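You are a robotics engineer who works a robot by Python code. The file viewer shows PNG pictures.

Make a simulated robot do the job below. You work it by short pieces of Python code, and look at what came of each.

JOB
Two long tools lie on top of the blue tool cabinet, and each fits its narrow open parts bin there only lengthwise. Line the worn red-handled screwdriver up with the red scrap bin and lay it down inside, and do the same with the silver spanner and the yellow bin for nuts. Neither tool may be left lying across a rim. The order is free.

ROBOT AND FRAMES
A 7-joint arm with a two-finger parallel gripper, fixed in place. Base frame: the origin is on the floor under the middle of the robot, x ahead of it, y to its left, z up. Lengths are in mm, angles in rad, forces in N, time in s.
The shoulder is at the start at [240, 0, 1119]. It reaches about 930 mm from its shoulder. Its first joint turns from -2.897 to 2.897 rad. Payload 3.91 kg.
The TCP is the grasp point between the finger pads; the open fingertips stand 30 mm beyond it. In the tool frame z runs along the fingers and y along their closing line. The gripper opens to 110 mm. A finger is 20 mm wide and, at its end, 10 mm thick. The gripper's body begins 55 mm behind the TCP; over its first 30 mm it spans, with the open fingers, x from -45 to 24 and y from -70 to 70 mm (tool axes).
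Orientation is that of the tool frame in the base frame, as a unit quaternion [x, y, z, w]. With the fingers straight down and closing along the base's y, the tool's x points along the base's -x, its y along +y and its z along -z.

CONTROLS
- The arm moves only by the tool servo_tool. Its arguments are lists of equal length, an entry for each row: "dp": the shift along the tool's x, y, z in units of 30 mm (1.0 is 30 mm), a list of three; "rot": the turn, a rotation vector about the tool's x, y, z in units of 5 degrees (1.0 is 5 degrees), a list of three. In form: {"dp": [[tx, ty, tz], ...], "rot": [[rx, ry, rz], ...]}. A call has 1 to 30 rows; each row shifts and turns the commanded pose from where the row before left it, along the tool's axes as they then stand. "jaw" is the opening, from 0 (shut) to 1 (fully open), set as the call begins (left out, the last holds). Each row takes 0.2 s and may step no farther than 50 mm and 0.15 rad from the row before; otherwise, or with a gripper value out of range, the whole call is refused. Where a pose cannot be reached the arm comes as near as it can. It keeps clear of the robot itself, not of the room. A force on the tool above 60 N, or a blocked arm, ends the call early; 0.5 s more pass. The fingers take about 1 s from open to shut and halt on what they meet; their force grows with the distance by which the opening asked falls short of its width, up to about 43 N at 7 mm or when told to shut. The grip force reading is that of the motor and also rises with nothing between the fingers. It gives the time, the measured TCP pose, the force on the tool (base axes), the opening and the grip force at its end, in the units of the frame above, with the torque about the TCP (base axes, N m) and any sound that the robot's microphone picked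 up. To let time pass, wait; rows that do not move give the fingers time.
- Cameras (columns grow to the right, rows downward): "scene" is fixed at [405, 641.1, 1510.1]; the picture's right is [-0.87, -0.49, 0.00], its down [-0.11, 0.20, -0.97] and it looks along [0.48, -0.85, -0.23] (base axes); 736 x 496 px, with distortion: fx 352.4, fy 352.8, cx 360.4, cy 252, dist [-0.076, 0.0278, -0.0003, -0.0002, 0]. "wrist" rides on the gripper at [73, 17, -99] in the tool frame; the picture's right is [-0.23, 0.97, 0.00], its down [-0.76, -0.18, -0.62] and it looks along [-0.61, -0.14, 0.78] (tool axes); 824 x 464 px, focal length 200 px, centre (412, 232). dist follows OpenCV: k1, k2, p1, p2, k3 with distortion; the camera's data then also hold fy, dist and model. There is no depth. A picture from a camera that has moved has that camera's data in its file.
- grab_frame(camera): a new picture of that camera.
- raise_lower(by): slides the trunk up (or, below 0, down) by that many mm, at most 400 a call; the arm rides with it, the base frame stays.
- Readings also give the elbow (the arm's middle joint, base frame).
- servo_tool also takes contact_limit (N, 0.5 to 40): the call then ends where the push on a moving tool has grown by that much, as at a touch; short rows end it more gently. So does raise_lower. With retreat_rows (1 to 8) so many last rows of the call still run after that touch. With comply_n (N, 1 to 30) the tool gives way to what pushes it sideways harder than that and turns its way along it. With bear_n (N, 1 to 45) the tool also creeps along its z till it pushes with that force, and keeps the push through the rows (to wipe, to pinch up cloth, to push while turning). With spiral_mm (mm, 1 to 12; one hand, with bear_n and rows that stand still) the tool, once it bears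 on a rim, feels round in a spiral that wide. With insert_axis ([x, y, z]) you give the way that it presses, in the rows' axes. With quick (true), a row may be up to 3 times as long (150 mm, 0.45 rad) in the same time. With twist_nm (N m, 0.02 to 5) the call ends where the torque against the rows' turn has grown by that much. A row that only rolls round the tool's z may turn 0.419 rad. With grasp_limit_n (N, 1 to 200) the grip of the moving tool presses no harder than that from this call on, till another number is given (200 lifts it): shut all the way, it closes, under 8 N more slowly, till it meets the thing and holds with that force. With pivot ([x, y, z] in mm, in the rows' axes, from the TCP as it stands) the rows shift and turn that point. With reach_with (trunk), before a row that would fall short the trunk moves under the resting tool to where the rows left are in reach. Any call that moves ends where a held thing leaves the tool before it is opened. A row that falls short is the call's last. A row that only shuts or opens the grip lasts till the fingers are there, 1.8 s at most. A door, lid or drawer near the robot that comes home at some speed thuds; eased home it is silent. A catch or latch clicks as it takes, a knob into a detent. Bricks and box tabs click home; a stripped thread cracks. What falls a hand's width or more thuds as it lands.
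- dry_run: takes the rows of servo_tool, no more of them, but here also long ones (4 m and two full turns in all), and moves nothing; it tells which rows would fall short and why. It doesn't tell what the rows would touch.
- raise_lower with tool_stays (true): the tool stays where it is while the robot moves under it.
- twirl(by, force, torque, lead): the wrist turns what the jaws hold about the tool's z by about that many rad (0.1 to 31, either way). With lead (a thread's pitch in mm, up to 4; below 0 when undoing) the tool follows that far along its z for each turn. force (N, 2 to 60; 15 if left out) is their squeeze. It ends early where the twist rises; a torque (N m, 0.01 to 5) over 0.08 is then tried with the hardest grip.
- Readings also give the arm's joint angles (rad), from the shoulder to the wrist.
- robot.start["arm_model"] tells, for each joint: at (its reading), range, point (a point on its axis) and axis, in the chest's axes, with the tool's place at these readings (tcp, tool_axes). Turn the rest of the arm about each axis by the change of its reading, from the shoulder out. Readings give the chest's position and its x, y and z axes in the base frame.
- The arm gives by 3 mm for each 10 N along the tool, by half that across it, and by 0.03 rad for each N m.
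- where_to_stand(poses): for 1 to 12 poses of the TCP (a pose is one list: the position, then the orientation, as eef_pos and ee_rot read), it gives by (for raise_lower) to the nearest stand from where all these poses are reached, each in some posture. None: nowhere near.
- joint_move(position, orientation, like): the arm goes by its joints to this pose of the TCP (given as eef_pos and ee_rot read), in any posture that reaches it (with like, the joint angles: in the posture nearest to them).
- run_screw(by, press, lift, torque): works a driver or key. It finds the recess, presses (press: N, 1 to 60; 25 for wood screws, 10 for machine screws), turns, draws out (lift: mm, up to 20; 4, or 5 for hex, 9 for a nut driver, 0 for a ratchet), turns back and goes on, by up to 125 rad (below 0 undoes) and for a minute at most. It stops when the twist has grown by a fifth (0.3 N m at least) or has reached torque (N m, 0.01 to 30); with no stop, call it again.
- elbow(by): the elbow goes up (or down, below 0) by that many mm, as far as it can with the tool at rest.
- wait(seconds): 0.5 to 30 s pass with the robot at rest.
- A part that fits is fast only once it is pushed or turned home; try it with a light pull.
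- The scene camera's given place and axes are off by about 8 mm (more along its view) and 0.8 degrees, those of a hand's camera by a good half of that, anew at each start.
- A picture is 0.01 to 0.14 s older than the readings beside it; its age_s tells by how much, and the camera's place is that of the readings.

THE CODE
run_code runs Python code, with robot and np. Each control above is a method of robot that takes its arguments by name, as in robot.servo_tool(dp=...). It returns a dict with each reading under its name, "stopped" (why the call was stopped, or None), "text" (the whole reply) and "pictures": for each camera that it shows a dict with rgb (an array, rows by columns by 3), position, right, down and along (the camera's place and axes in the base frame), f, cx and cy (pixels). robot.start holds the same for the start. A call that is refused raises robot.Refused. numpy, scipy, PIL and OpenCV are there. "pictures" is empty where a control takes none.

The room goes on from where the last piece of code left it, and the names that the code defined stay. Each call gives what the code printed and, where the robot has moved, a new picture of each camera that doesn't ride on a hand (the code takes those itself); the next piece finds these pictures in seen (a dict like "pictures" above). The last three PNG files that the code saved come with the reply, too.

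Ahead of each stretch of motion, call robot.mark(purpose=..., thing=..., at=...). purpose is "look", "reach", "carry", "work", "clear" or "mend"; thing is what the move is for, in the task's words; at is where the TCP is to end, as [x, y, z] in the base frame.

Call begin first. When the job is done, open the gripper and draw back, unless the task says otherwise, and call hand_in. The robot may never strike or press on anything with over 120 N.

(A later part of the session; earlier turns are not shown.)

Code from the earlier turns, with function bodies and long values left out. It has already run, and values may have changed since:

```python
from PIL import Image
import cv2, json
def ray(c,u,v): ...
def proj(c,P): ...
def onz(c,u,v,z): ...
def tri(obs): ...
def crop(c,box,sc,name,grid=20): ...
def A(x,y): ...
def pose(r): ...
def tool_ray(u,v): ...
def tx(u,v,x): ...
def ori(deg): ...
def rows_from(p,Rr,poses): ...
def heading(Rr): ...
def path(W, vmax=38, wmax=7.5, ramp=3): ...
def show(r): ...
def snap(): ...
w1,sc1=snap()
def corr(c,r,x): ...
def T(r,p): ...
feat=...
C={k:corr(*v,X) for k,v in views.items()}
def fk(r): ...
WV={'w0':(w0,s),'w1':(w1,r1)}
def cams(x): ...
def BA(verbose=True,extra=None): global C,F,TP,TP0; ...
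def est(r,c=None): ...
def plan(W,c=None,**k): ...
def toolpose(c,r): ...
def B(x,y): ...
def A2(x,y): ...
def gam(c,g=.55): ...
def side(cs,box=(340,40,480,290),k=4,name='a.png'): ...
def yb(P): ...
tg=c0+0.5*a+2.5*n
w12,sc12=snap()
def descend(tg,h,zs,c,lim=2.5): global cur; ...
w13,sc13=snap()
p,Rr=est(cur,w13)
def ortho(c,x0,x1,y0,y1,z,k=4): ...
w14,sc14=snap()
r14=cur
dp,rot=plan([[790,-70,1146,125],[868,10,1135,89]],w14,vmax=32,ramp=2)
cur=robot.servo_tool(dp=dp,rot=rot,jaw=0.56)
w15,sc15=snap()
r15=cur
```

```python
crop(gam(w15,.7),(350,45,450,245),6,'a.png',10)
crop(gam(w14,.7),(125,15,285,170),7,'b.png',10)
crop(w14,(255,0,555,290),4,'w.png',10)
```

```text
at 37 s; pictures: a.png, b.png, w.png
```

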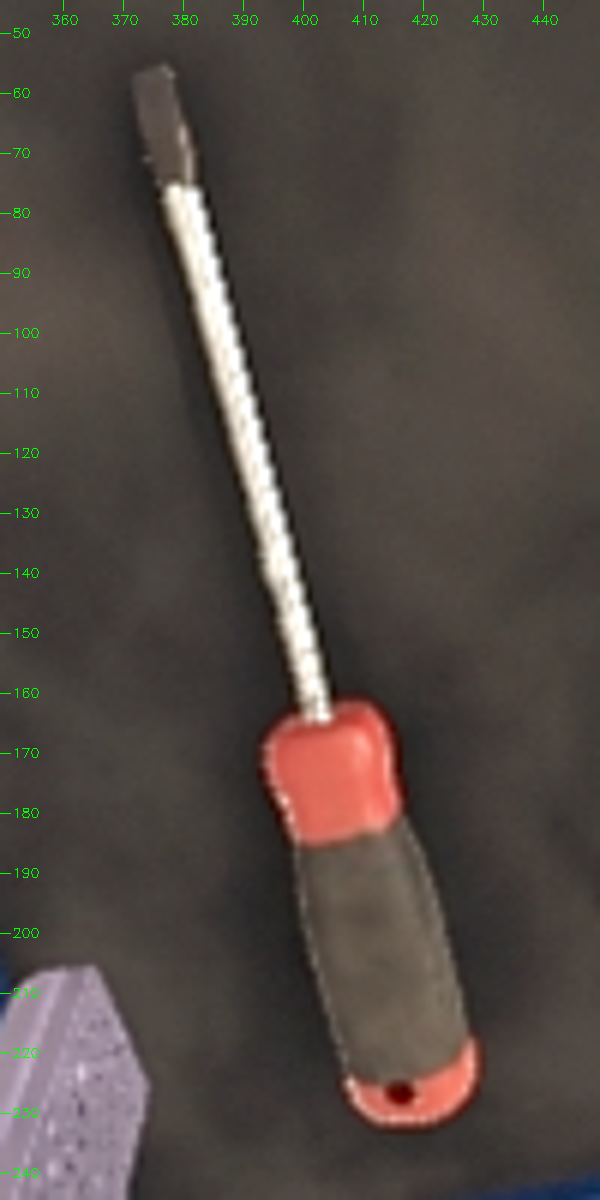

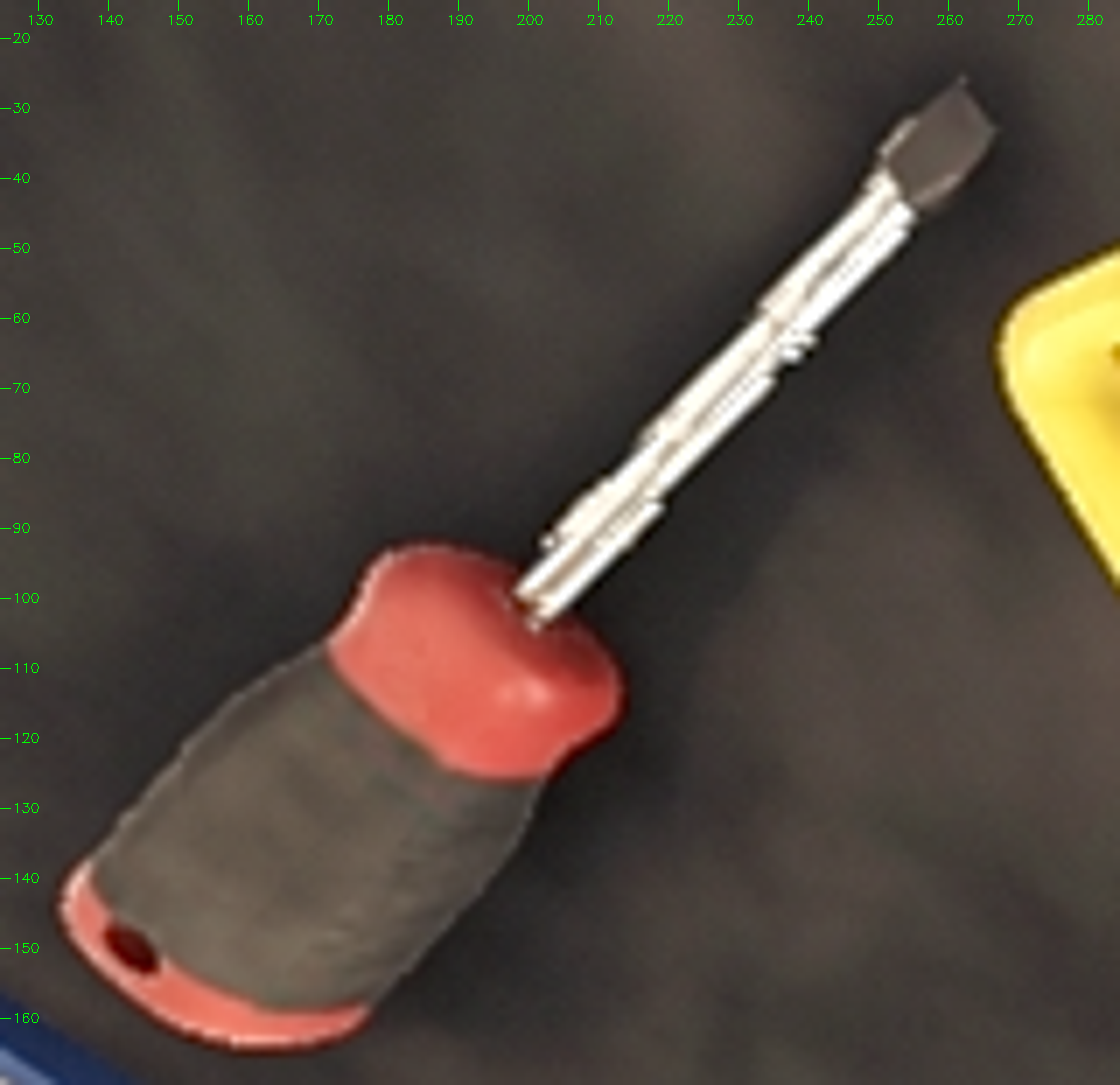

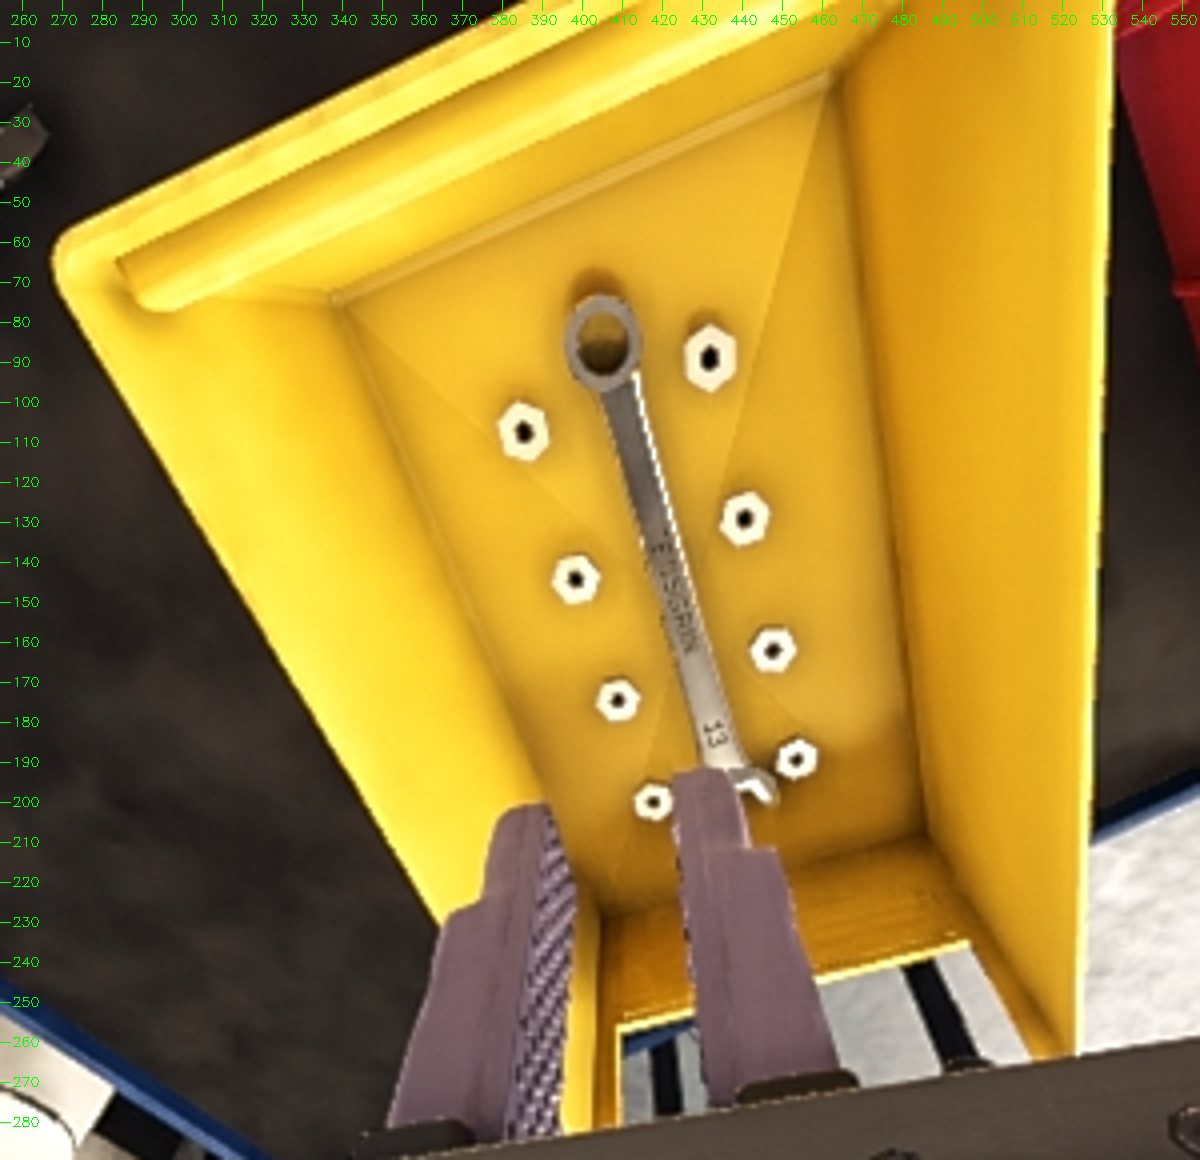

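```python
WV['w14']=(w14,r14);WV['w15']=(w15,r15)
feat['hole']['w14']=(143.3,150.2);feat['hole']['w15']=(416.2,226.5)
feat['tip']={'w14':(264.5,29.3),'w15':(374.6,56)}
feat['blade']={'w11':(232.5,11.5),'w14':(253.2,42),'w15':(379.6,75.3)}
feat['root']={'w11':(168.5,68.5),'w14':(199.7,101.7),'w15':(402.4,164.5)}
feat['n2']['w14']=(440.7,129.2);feat['n3']['w14']=(447.8,162.2);feat['n4']['w14']=(453.7,189.5)
feat['ytbl']['w14']=(268,60.5)
feat['rtfl']['w14']=(662,223);feat['rbfl']['w14']=(580.5,176)
feat['yfw']={'w5':(682,154.5),'w11':(477,237.5),'w14':(497,236)}
feat['rfw']={'w11':(746,142),'w14':(785,116)}
feat['cabBL']['w14']=(22,102);feat['cabBL']['w15']=(370,260)
X=BA()
Image.fromarray(np.vstack([ortho(C[v],845,920,-110,160,977,4) for v in ('w1','w2','w5','w15')])).save('a.png')
Image.fromarray(np.hstack([ortho(C[v],520,820,-510,-280,1082,3) for v in ('w11','w14')]+[ortho(dict(C['s'],rgb=sc1['rgb']),520,820,-510,-280,1082,3)])).save('b.png')
for k in ('yfw','ytbl','ytfl','ytfr','ybfl'): print(k,yb(F[k]))
for uv in [(400,44.5),(400,50),(445,219),(486,208)]: print(yb(onz(C['w14'],*uv,964)))
for v,uv in [('w11',(634,0)),('w11',(633,120)),('w11',(632,230)),('w14',(655,0)),('w14',(661,215))]: print(onz(C[v],*uv,1082).round(1))
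```

```text
known w0 [10, 55, 30] [-0.9 -0.3]
known w0 [10, -55, 30] [ 0.4 -0.3]
known w0 [-10, -55, 30] [1.1 0.1]
known w0 [-10, 55, 30] [-0.7  1.3]
known w1 [10, 23.15, 30] [-1.4 -0.2]
known w1 [10, -23.15, 30] [ 0.  -0.7]
known w1 [-10, -23.15, 30] [1.5 0.6]
known s [-10, -28, 30] [ 0.6 -0.2]
known s [-10, 28, 30] [-0.  -0.2]
known s [0, 65, 30] [ 0.6 -0.1]
known s [-10, -55, 30] [ 0.2 -0.6]
known s [-10, -24.7, 30] [ 0.3 -0.9]
known s [-10, 24.7, 30] [-1.  -0.6]
ring [807.9  57.1 967.1] {'s': [0.3, 0.1], 'w1': [-0.1, -0.0], 'w2': [0.2, -0.2], 'w3': [-0.2, 0.1]}
jawroot [689.  139.6 963.6] {'s': [0.1, 0.1], 'w1': [-0.1, -0.3], 'w2': [-0.3, 0.2], 'w3': [0.3, -0.0]}
ybfl [600.  -65.3 958.9] {'s': [-0.4, 0.4], 'w0': [-0.2, 0.3], 'w1': [0.1, -0.2], 'w2': [-0.1, 0.1], 'w5': [0.2, 0.4]}
ytfl [ 598.8  -62.5 1082.1] {'s': [-1.1, 0.4], 'w0': [0.1, -0.3], 'w1': [0.1, 0.2], 'w5': [0.1, -0.2]}
cabBL [982.3 188.1 967.7] {'s': [-0.2, -0.1], 'w0': [-0.1, -0.1], 'w1': [0.1, -0.0], 'w5': [-0.3, -0.3], 'w14': [0.3, -0.1], 'w15': [3.0, 0.7]}
cabFR [ 531.6 -486.6  964.3] {'s': [-0.1, -0.2], 'w0': [0.0, -0.2]}
rbfl [ 546.9 -335.2  962.3] {'s': [0.1, -0.2], 'w0': [0.1, -0.2], 'w11': [0.4, 0.8], 'w14': [-0.4, -1.1]}
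hole [881.7 113.4 989.2] {'s': [0.2, 0.4], 'w1': [0.2, 0.1], 'w2': [-0.1, -0.0], 'w5': [0.3, 0.4], 'w11': [-0.1, -0.1], 'w14': [-0.3, -0.4], 'w15': [0.1, -0.3]}
ring2 [785.4  34.2 966.9] {'s': [0.3, 0.0], 'w5': [-0.1, -0.0]}
ytfr [ 562.6 -205.6 1082.3] {'s': [-0.0, 0.1], 'w5': [0.0, 0.0]}
n2 [ 710.3 -191.4  967.7] {'w5': [0.4, 0.7], 'w11': [-0.0, -0.6], 'w14': [-0.3, -0.3]}
n3 [ 668.8 -181.4  968.5] {'w5': [-0.1, -0.1], 'w11': [0.0, 0.1], 'w14': [0.1, 0.1]}
n4 [ 628.2 -171.1  969.2] {'w5': [-0.1, -0.2], 'w11': [0.1, 0.1], 'w14': [0.1, 0.2]}
ytbl [ 823.6 -120.  1082. ] {'s': [0.0, 0.1], 'w11': [-0.1, -0.1], 'w14': [0.2, 0.1]}
rtfl [ 543.4 -336.8 1080.1] {'s': [-0.3, 0.9], 'w11': [-0.9, -0.2], 'w14': [1.2, 0.3]}
tip [878.5 -86.6 960.4] {'w14': [0.0, 0.3], 'w15': [-0.5, -0.1]}
blade [877.7 -70.3 963.7] {'w11': [-0.0, -0.4], 'w14': [0.1, 0.2], 'w15': [0.2, 0.1]}
root [880.   25.  966.9] {'w11': [0.4, 0.7], 'w14': [-0.7, -0.3], 'w15': [-0.4, -0.2]}
yfw [ 565.8 -194.8 1028.5] {'w5': [-0.1, -0.2], 'w11': [0.1, 0.2], 'w14': [-0.0, 0.1]}
rfw [ 583.8 -438.6 1050.5] {'w11': [0.1, -0.1], 'w14': [-0.1, 0.1]}
[[ 5.176  -9.3896 -1.3124 -0.0069 -0.0051 -0.0009]
 [ 1.6971  0.7301  2.6517 -0.0137  0.0046 -0.0041]
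 [ 0.01    0.3212 -0.998  -0.0003  0.0005  0.0002]
 [-0.3613 -0.4217 -0.2782 -0.0008  0.0006  0.0002]
 [ 0.3661  0.3642 -0.0804  0.0002 -0.0003 -0.0007]
 [-0.2523  0.8658  0.186   0.      0.      0.0003]
 [-0.4451 -0.5792  0.4362  0.0004 -0.0003 -0.0008]
 [ 0.5172  0.2261  0.0939 -0.0003 -0.     -0.0003]
 [ 0.1187 -0.3757  0.3849 -0.0003  0.0005  0.0003]
 [-0.0655 -0.141   0.103   0.     -0.0001  0.0008]]
yfw [-116.7  -62.4 1028.5]
ytbl [ 115.6   72.2 1082. ]
ytfl [-116.5   74.  1082.1]
ytfr [-117.2  -73.6 1082.3]
ybfl [-114.6   71.5  958.9]
[109.3  -3.8 964. ]
[105.5  -2.4 964. ]
[-112.4   -0.9  964. ]
[-112.8  -67.7  964. ]
[ 736.2 -311.3 1082. ]
[ 670.2 -319.5 1082. ]
[ 554.4 -333.9 1082. ]
[ 731.5 -312.2 1082. ]
[ 559.5 -331.9 1082. ]
at 37 s; pictures: a.png
```

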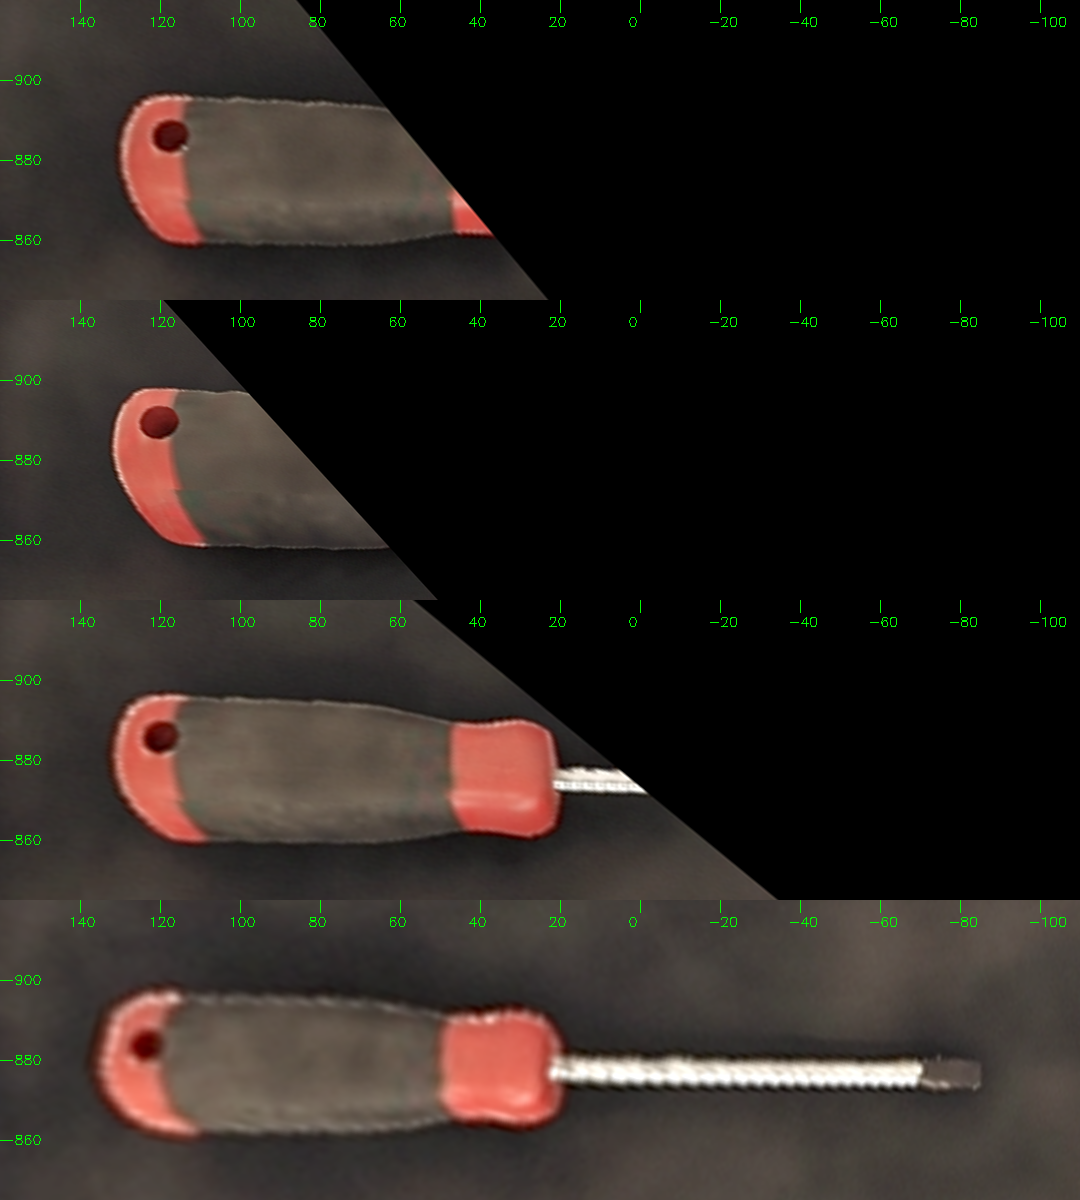

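```python
dp,rot=plan([[877.5,58,1070,89.2],[879.3,70,1022,89.2],[879.3,70,994.5,89.2]],w15,vmax=30,ramp=3)
print(len(dp),robot.dry_run(dp=dp,rot=rot)['text'])
robot.mark(purpose='reach',thing='red-handled screwdriver',at=[879.3,70,994.5])
cur=robot.servo_tool(dp=dp,rot=rot);show(cur)
w16,sc16=snap();r16=cur;print(est(cur,w16)[0])
crop(gam(w16,.8),(260,0,560,300),4,'w.png',10)
```

```text
9 every row is in reach
{'stopped': None, 'clock': 39.3, 'eef_pos': [879.8, 69.4, 992.5], 'wrist_force': [0.0, 0.5, 0.8], 'torque': [0.02, 0.01, -0.02], 'opening': 61.0, 'gripper_force': 0.1, 'joint angles': [-0.665, 1.674, 1.506, 1.112, 1.51, 1.679, 1.133], 'elbow': [544.6, 192.8, 1156.8]} heading 89.19 z axis [-0.0014  0.0043 -1.    ]
[879.64933519  69.41189394 993.23521208]
at 39 s; pictures: scene, w.png
```

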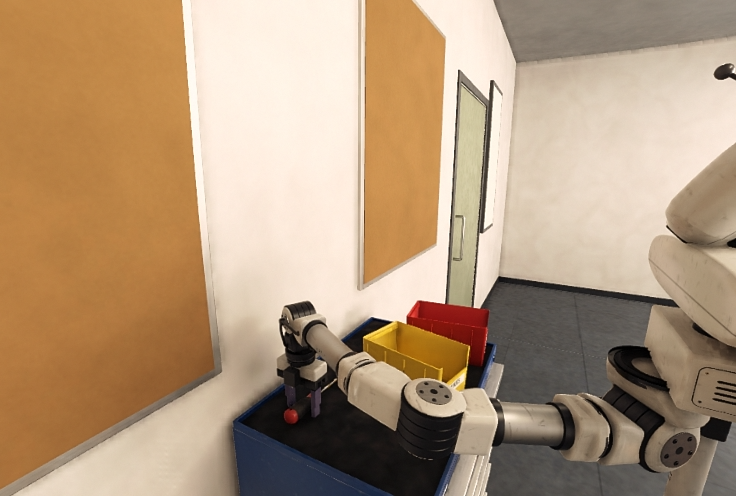

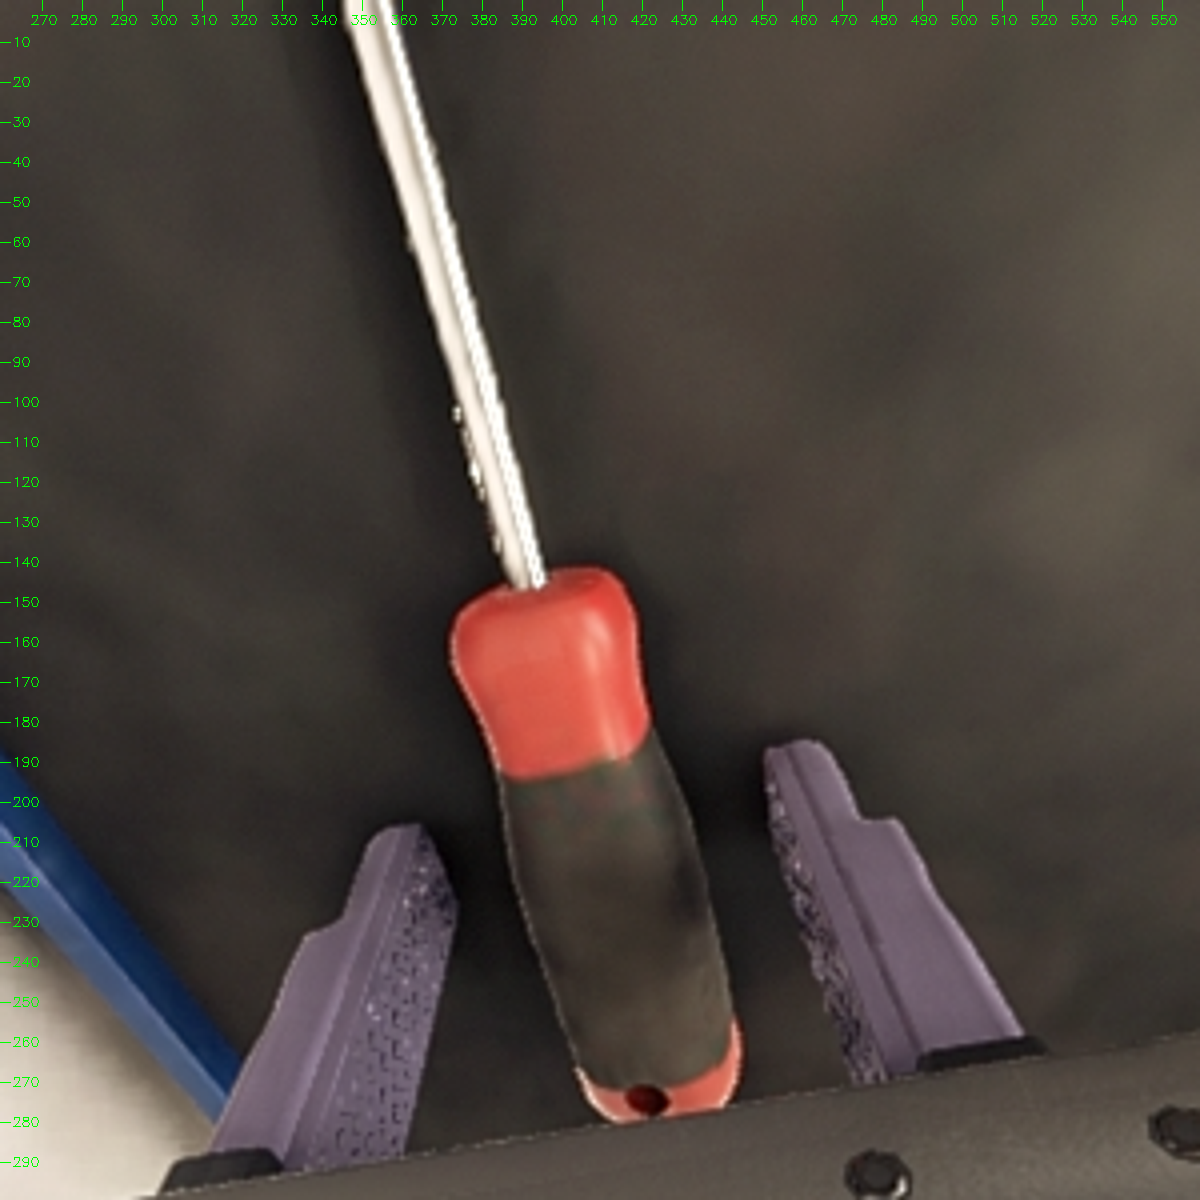

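```python
cur=robot.servo_tool(dp=[[0,0,0]],rot=[[0,0,0]],jaw=0,grasp_limit_n=28);show(cur);print(cur.get('mean force'))
w17,sc17=snap();r17=cur;print(est(cur,w17)[0])
side([w16,w17],box=(320,0,520,300))
WV['w16']=(w16,r16)
feat['hole']['w16']=(421.5,274.7);feat['root']['w16']=(391.7,146.3)
del feat['rfw'];del feat['cabBL']['w15']
X=BA(False)
p,Rr=TP['w16']
for k in('hole','root','blade','tip'): print(k,F[k].round(1),Rr.inv().apply(F[k]-p).round(1))
print('butt',Rr.inv().apply(np.array([880,128.5,976])-p).round(1))
Rd={k:onz(C['s'],*A2(*q),1082) for k,q in {'bl':(820,158),'br':(890,62),'fl':(1308,225),'fr':(1317,118)}.items()};print(Rd,F['rtfl'])
```

```text
{'stopped': None, 'clock': 40.8, 'eef_pos': [879.0, 70.0, 993.7], 'wrist_force': [0.1, -0.2, -0.4], 'torque': [0.0, 0.01, 0.02], 'opening': 33.0, 'gripper_force': 25.0, 'joint angles': [-0.672, 1.672, 1.501, 1.117, 1.508, 1.674, 1.133], 'elbow': [542.0, 194.3, 1158.4]} heading 89.19 z axis [ 0.0014 -0.0043 -1.    ]
[0.22, 0.03, 0.12]
[879.82158955  70.42622763 993.86967895]
hole [881.6 113.6 989.3] [-44.4  -1.    3.9]
root [878.9  23.6 969.1] [45.8  0.4 23.7]
blade [877.2 -70.6 964.8] [140.    0.8  27.6]
tip [878.1 -86.7 961.7] [156.1  -0.2  30.7]
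butt [-59.2   0.8  17.3]
{'bl': array([ 775.50638355, -306.33918481, 1082.        ]), 'br': array([ 792.26725014, -453.63138486, 1082.        ]), 'fl': array([ 541.79601167, -340.98937951, 1082.        ]), 'fr': array([ 561.38743155, -481.60363361, 1082.        ])} [ 543.49975871 -336.75030215 1080.10724352]
at 41 s; pictures: scene, a.png
```

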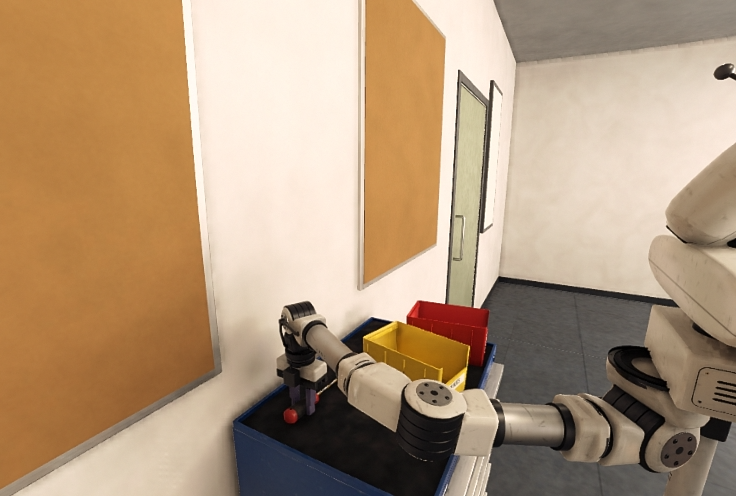

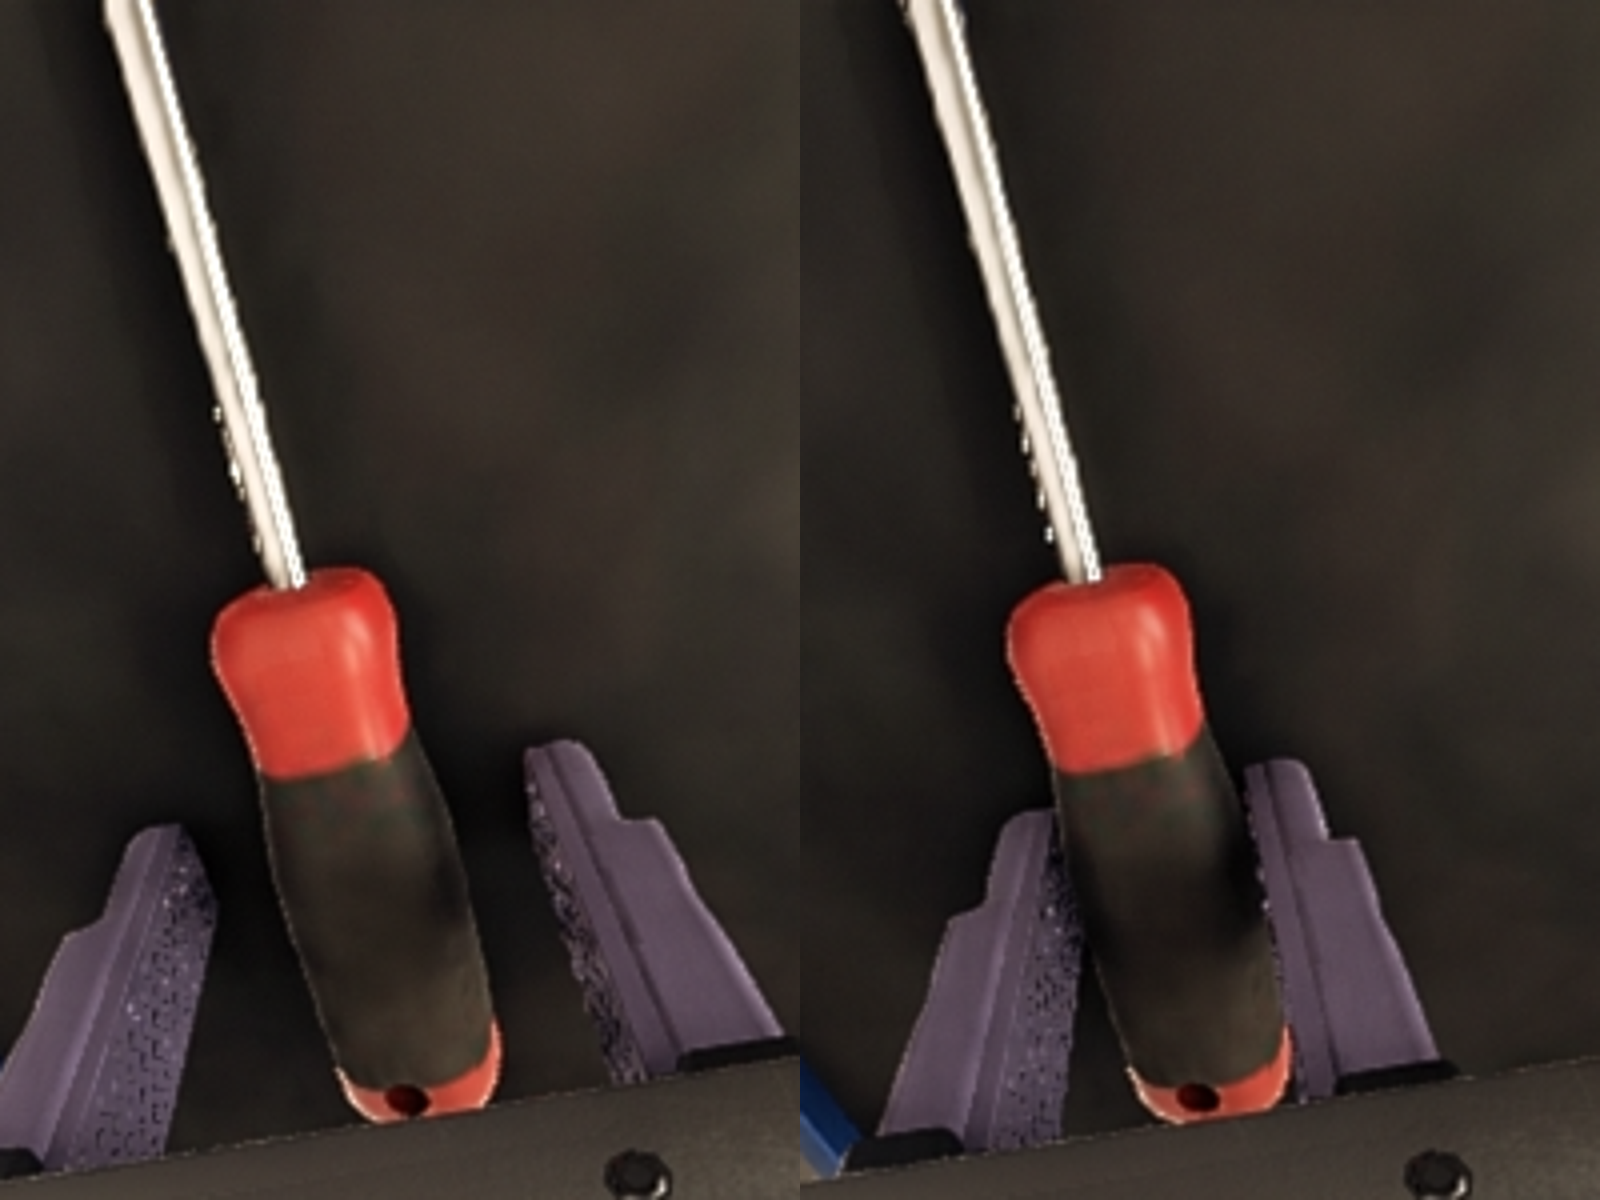

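View /workdir/runs/start0/b.png

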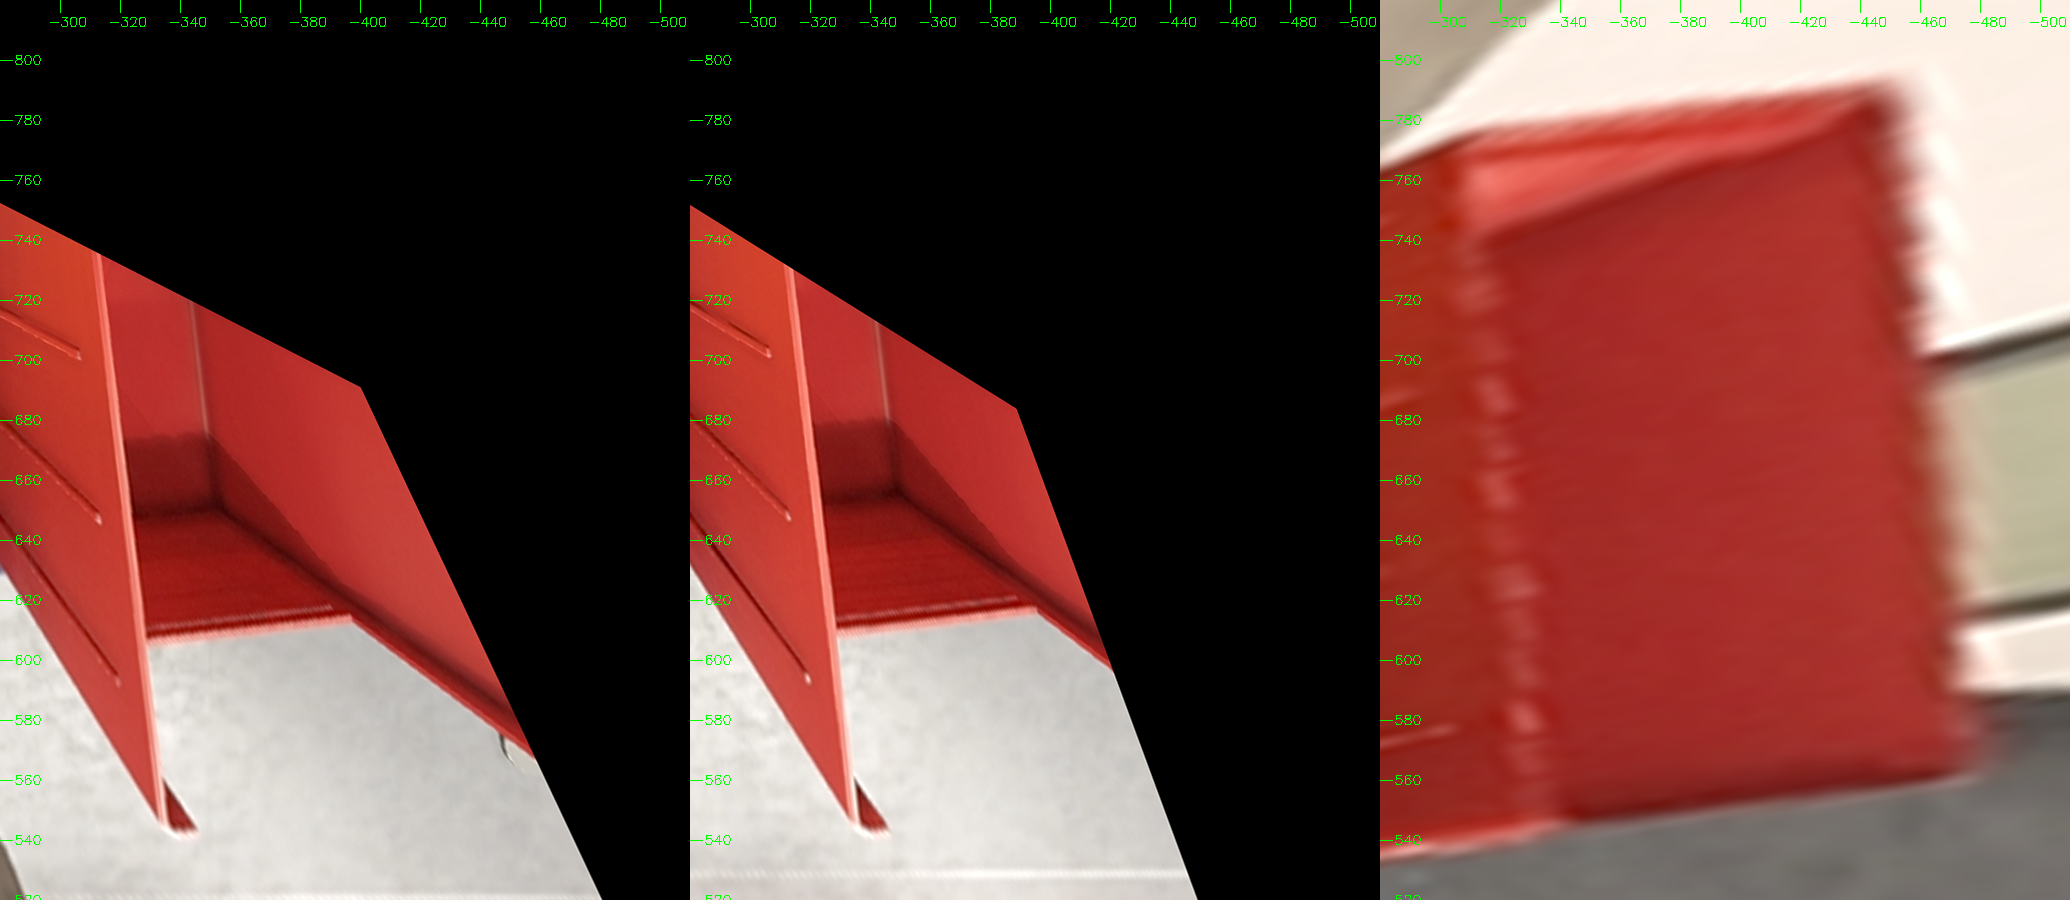

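```python
W=[[879,69,1050,89.5],[860,35,1135,97],[800,-120,1160,130],[740,-275,1158,165],[688,-388,1148,187]]
dp,rot=plan(W,w17,vmax=28,ramp=4)
print(len(dp),robot.dry_run(dp=dp,rot=rot)['text'])
p,Rr=est(cur,w17)
print(np.array([q+Rq.apply([157,0,31]) for q,Rq in path([[*p,89.2]]+W,vmax=28,ramp=4)]).round()[::2])
assert len(dp)<=30
robot.mark(purpose='carry',thing='red-handled screwdriver',at=[688,-388,1148])
cur=robot.servo_tool(dp=dp,rot=rot);show(cur)
w18,sc18=snap();r18=cur;print(est(cur,w18)[0])
crop(w18,(0,0,824,464),2,'w.png',40)
crop(sc18,(380,230,530,380),8,'a.png',10)
```

```text
26 every row is in reach
[[ 878.  -87.  968.]
 [ 878.  -87.  996.]
 [ 878.  -92. 1046.]
 [ 878. -113. 1096.]
 [ 885. -154. 1116.]
 [ 893. -195. 1125.]
 [ 900. -231. 1129.]
 [ 903. -262. 1129.]
 [ 903. -287. 1128.]
 [ 895. -310. 1127.]
 [ 879. -333. 1125.]
 [ 859. -354. 1121.]
 [ 847. -366. 1118.]]
{'stopped': None, 'clock': 46.4, 'eef_pos': [687.9, -390.0, 1145.5], 'wrist_force': [-0.2, -0.1, -0.4], 'torque': [-0.01, 0.02, 0.04], 'opening': 33.0, 'gripper_force': 24.5, 'joint angles': [0.08, 2.019, 1.569, 1.175, 1.152, 1.747, -1.408], 'elbow': [559.2, -61.0, 1274.5]} heading -173.23 z axis [-0.0025  0.0079 -1.    ]
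[ 687.97514162 -390.09148645 1145.49275373]
at 46 s; pictures: scene, w.png, a.png
```

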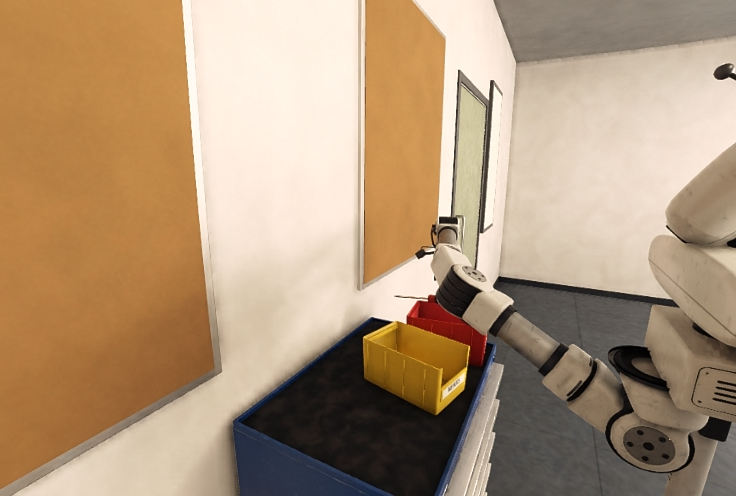

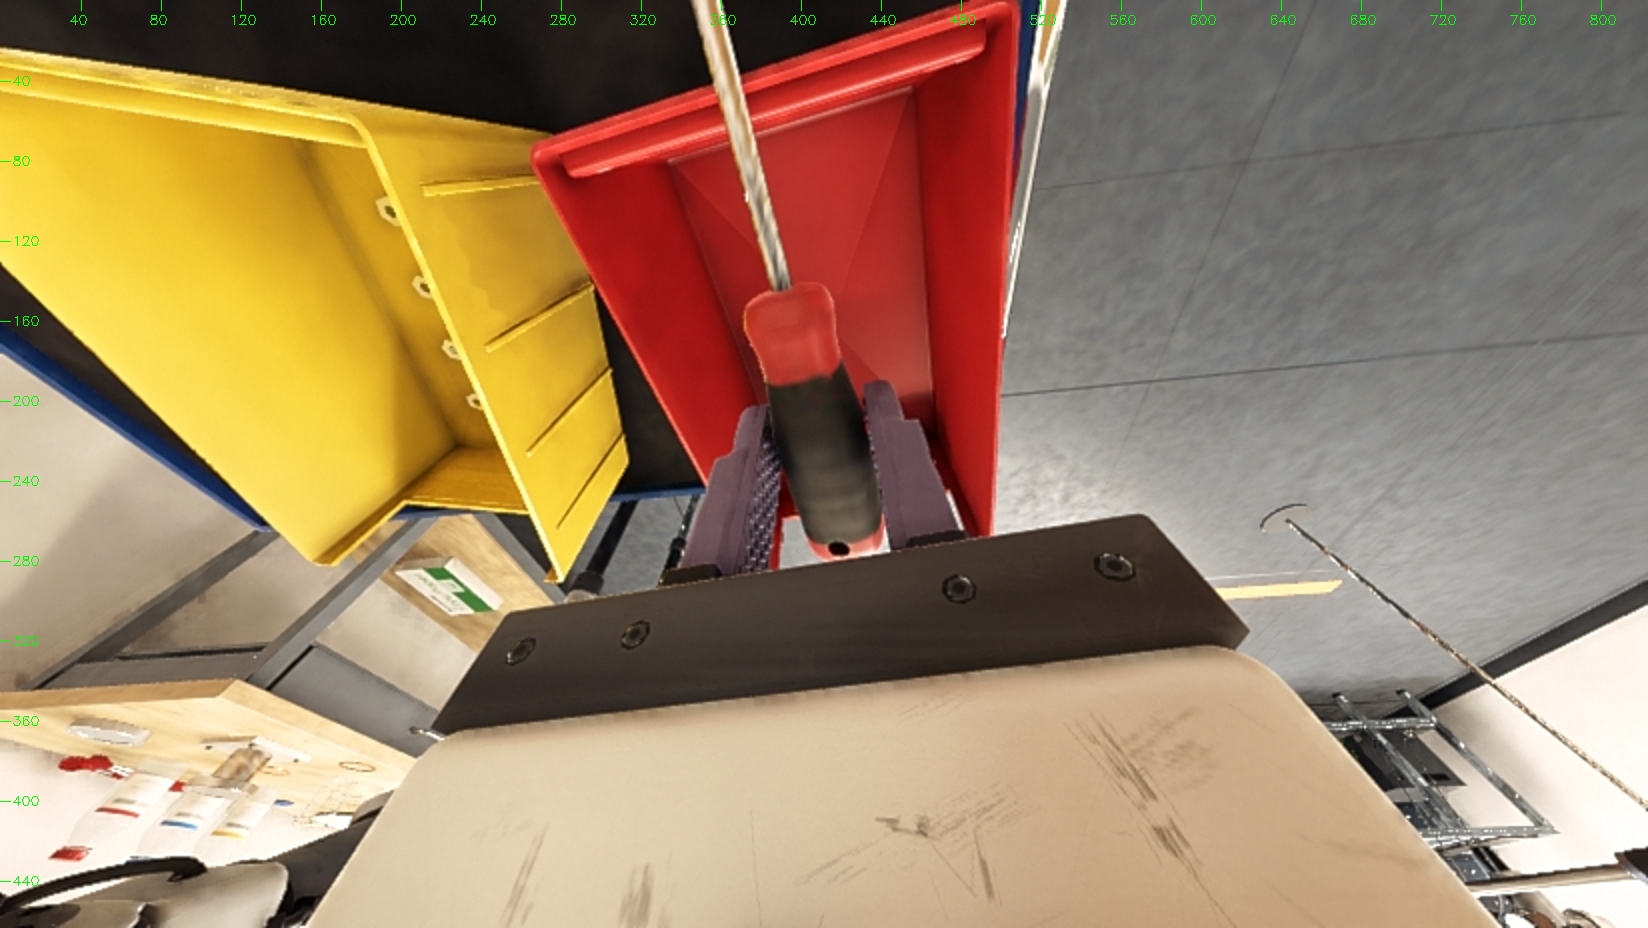

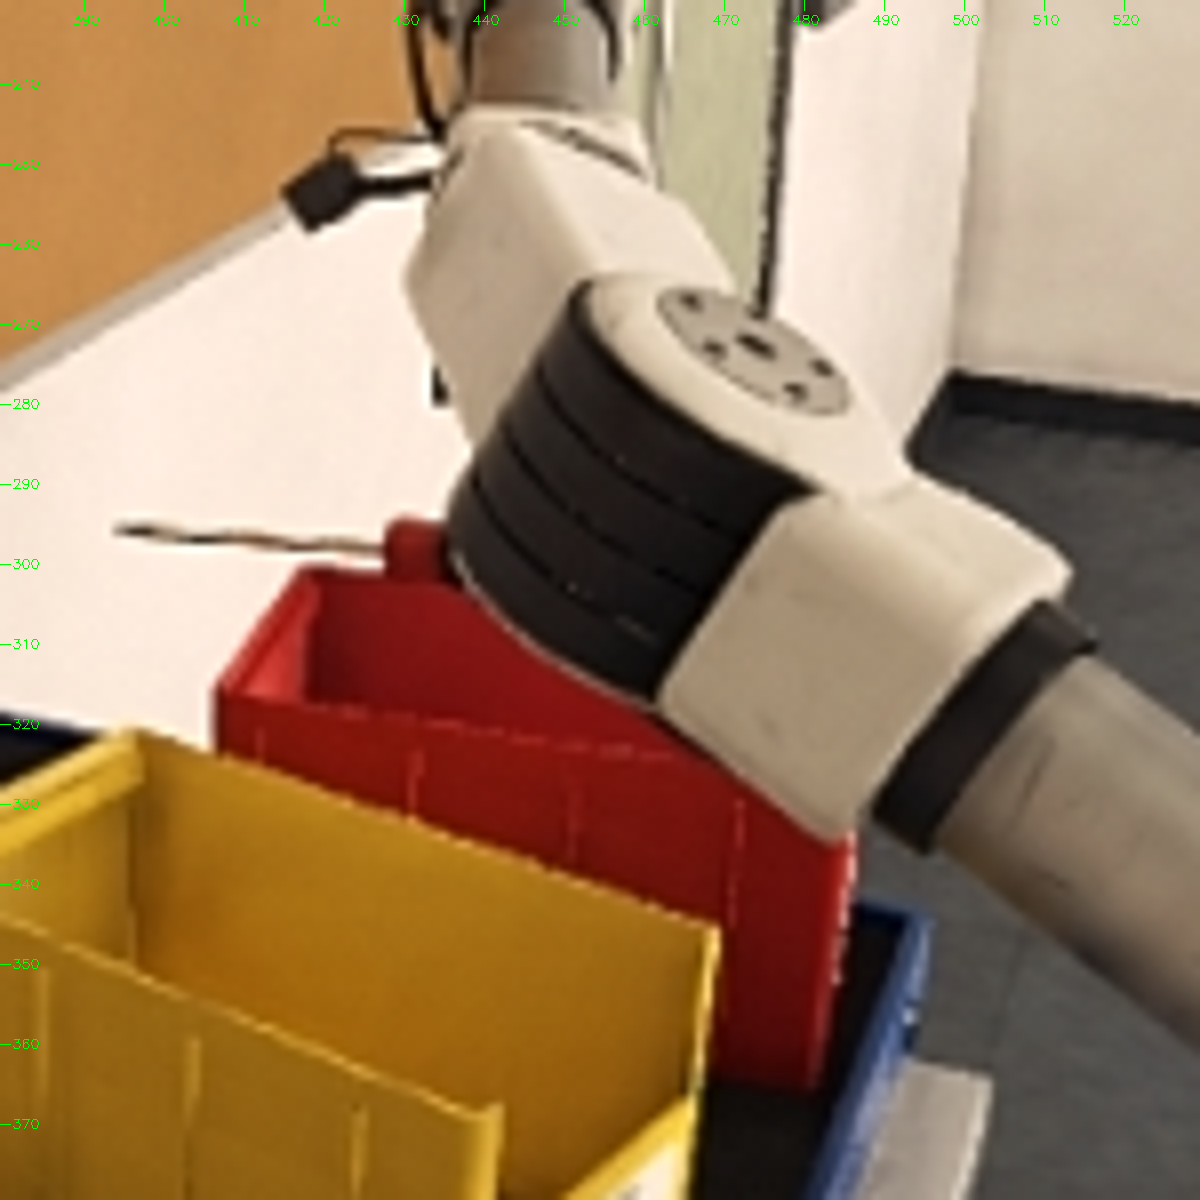

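```python
WV['w18']=(w18,r18)
feat['yfw']['w18']=(264.5,256)
del feat['yfw']['w18']
feat['ytfr']['w18']=(278.5,290.5);feat['ytfl']['w18']=(158,281.5)
feat['rtbl']={'s':A2(822,158),'w18':(265.5,73)};feat['rtbr']={'s':A2(890,63),'w18':(507,1)}
X=BA(False)
print(X[12+6*(len(WV)-1):12+6*len(WV)].round(4))
ar=np.array([np.cos(np.radians(7)),np.sin(np.radians(7))]);nr=np.array([-ar[1],ar[0]]);cr=np.array([665.9,-395.2])
def rb(P): return np.array([(P[:2]-cr)@ar,(P[:2]-cr)@nr,P[2]]).round(1)
for k in('rtbl','rtbr','rtfl','rbfl'): print(k,rb(F[k]))
print('tcp',rb(TP['w18'][0]),'cam',rb(C['w18']['position']))
for uv in [(268,87),(310,164),(352,240),(509,12),(502,150),(496,262),(300,61),(440,17),(283,75),(489,12.5),(288,88),(488,26)]: print('rim',uv,rb(onz(C['w18'],*uv,1082)))
for uv in [(333,81),(457,43),(465,200)]: print('floor',rb(onz(C['w18'],*uv,963)))
for v,uv in [('w11',(686,122)),('w14',(714,102)),('w11',(640,147))]: print('floor front',rb(onz(C[v],*uv,963)))
for v,uv in [('w11',(746,142)),('w14',(785,116)),('w11',(640,187)),('w18',(394,258.5))]: print('front wall top',rb(onz(C[v],*uv,1028.5)))
p,Rr=TP['w18']
print(proj(C['s'],[p+Rr.apply([157,0,31.5]),p+Rr.apply([46.5,0,24])]))
crop(gam(w18,.8),(250,0,530,290),4,'w.png',10)
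side([w17,w18],box=(320,0,520,300))
```

```text
[ 0.6908  0.0346 -0.0788 -0.     -0.0001 -0.0003]
rtbl [ 119.3   71.9 1080.9]
rtbr [ 116.   -73.8 1081.3]
rtfl [-114.6   73.1 1080.3]
rbfl [-111.    74.1  962.3]
tcp [  23.2    2.3 1145.4] cam [  98.   -16.3 1241.5]
rim (268, 87) [ 112.7   74.5 1082. ]
rim (310, 164) [  61.6   75.  1082. ]
rim (352, 240) [ -20.6   75.2 1082. ]
rim (509, 12) [ 111.5  -74.9 1082. ]
rim (502, 150) [  37.2  -74.3 1082. ]
rim (496, 262) [ -90.9  -72.9 1082. ]
rim (300, 61) [ 119.3   47.3 1082. ]
rim (440, 17) [ 118.2  -37.9 1082. ]
rim (283, 75) [ 115.8   61.4 1082. ]
rim (489, 12.5) [ 113.8  -64.2 1082. ]
rim (288, 88) [ 109.3   62.3 1082. ]
rim (488, 26) [ 108.6  -63.7 1082. ]
floor [111.8  68.7 963. ]
floor [111.2 -68.3 963. ]
floor [-73.6 -63.7 963. ]
floor front [-109.4  -67.8  963. ]
floor front [-113.6  -69.6  963. ]
floor front [-113.1  -21.2  963. ]
front wall top [-111.8  -59.1 1028.5]
front wall top [-113.   -60.2 1028.5]
front wall top [-110.7   27.9 1028.5]
front wall top [-109.7   59.3 1028.5]
[[394.14961034 295.79600261]
 [427.83323799 297.94652698]]
at 46 s; pictures: w.png, a.png
```

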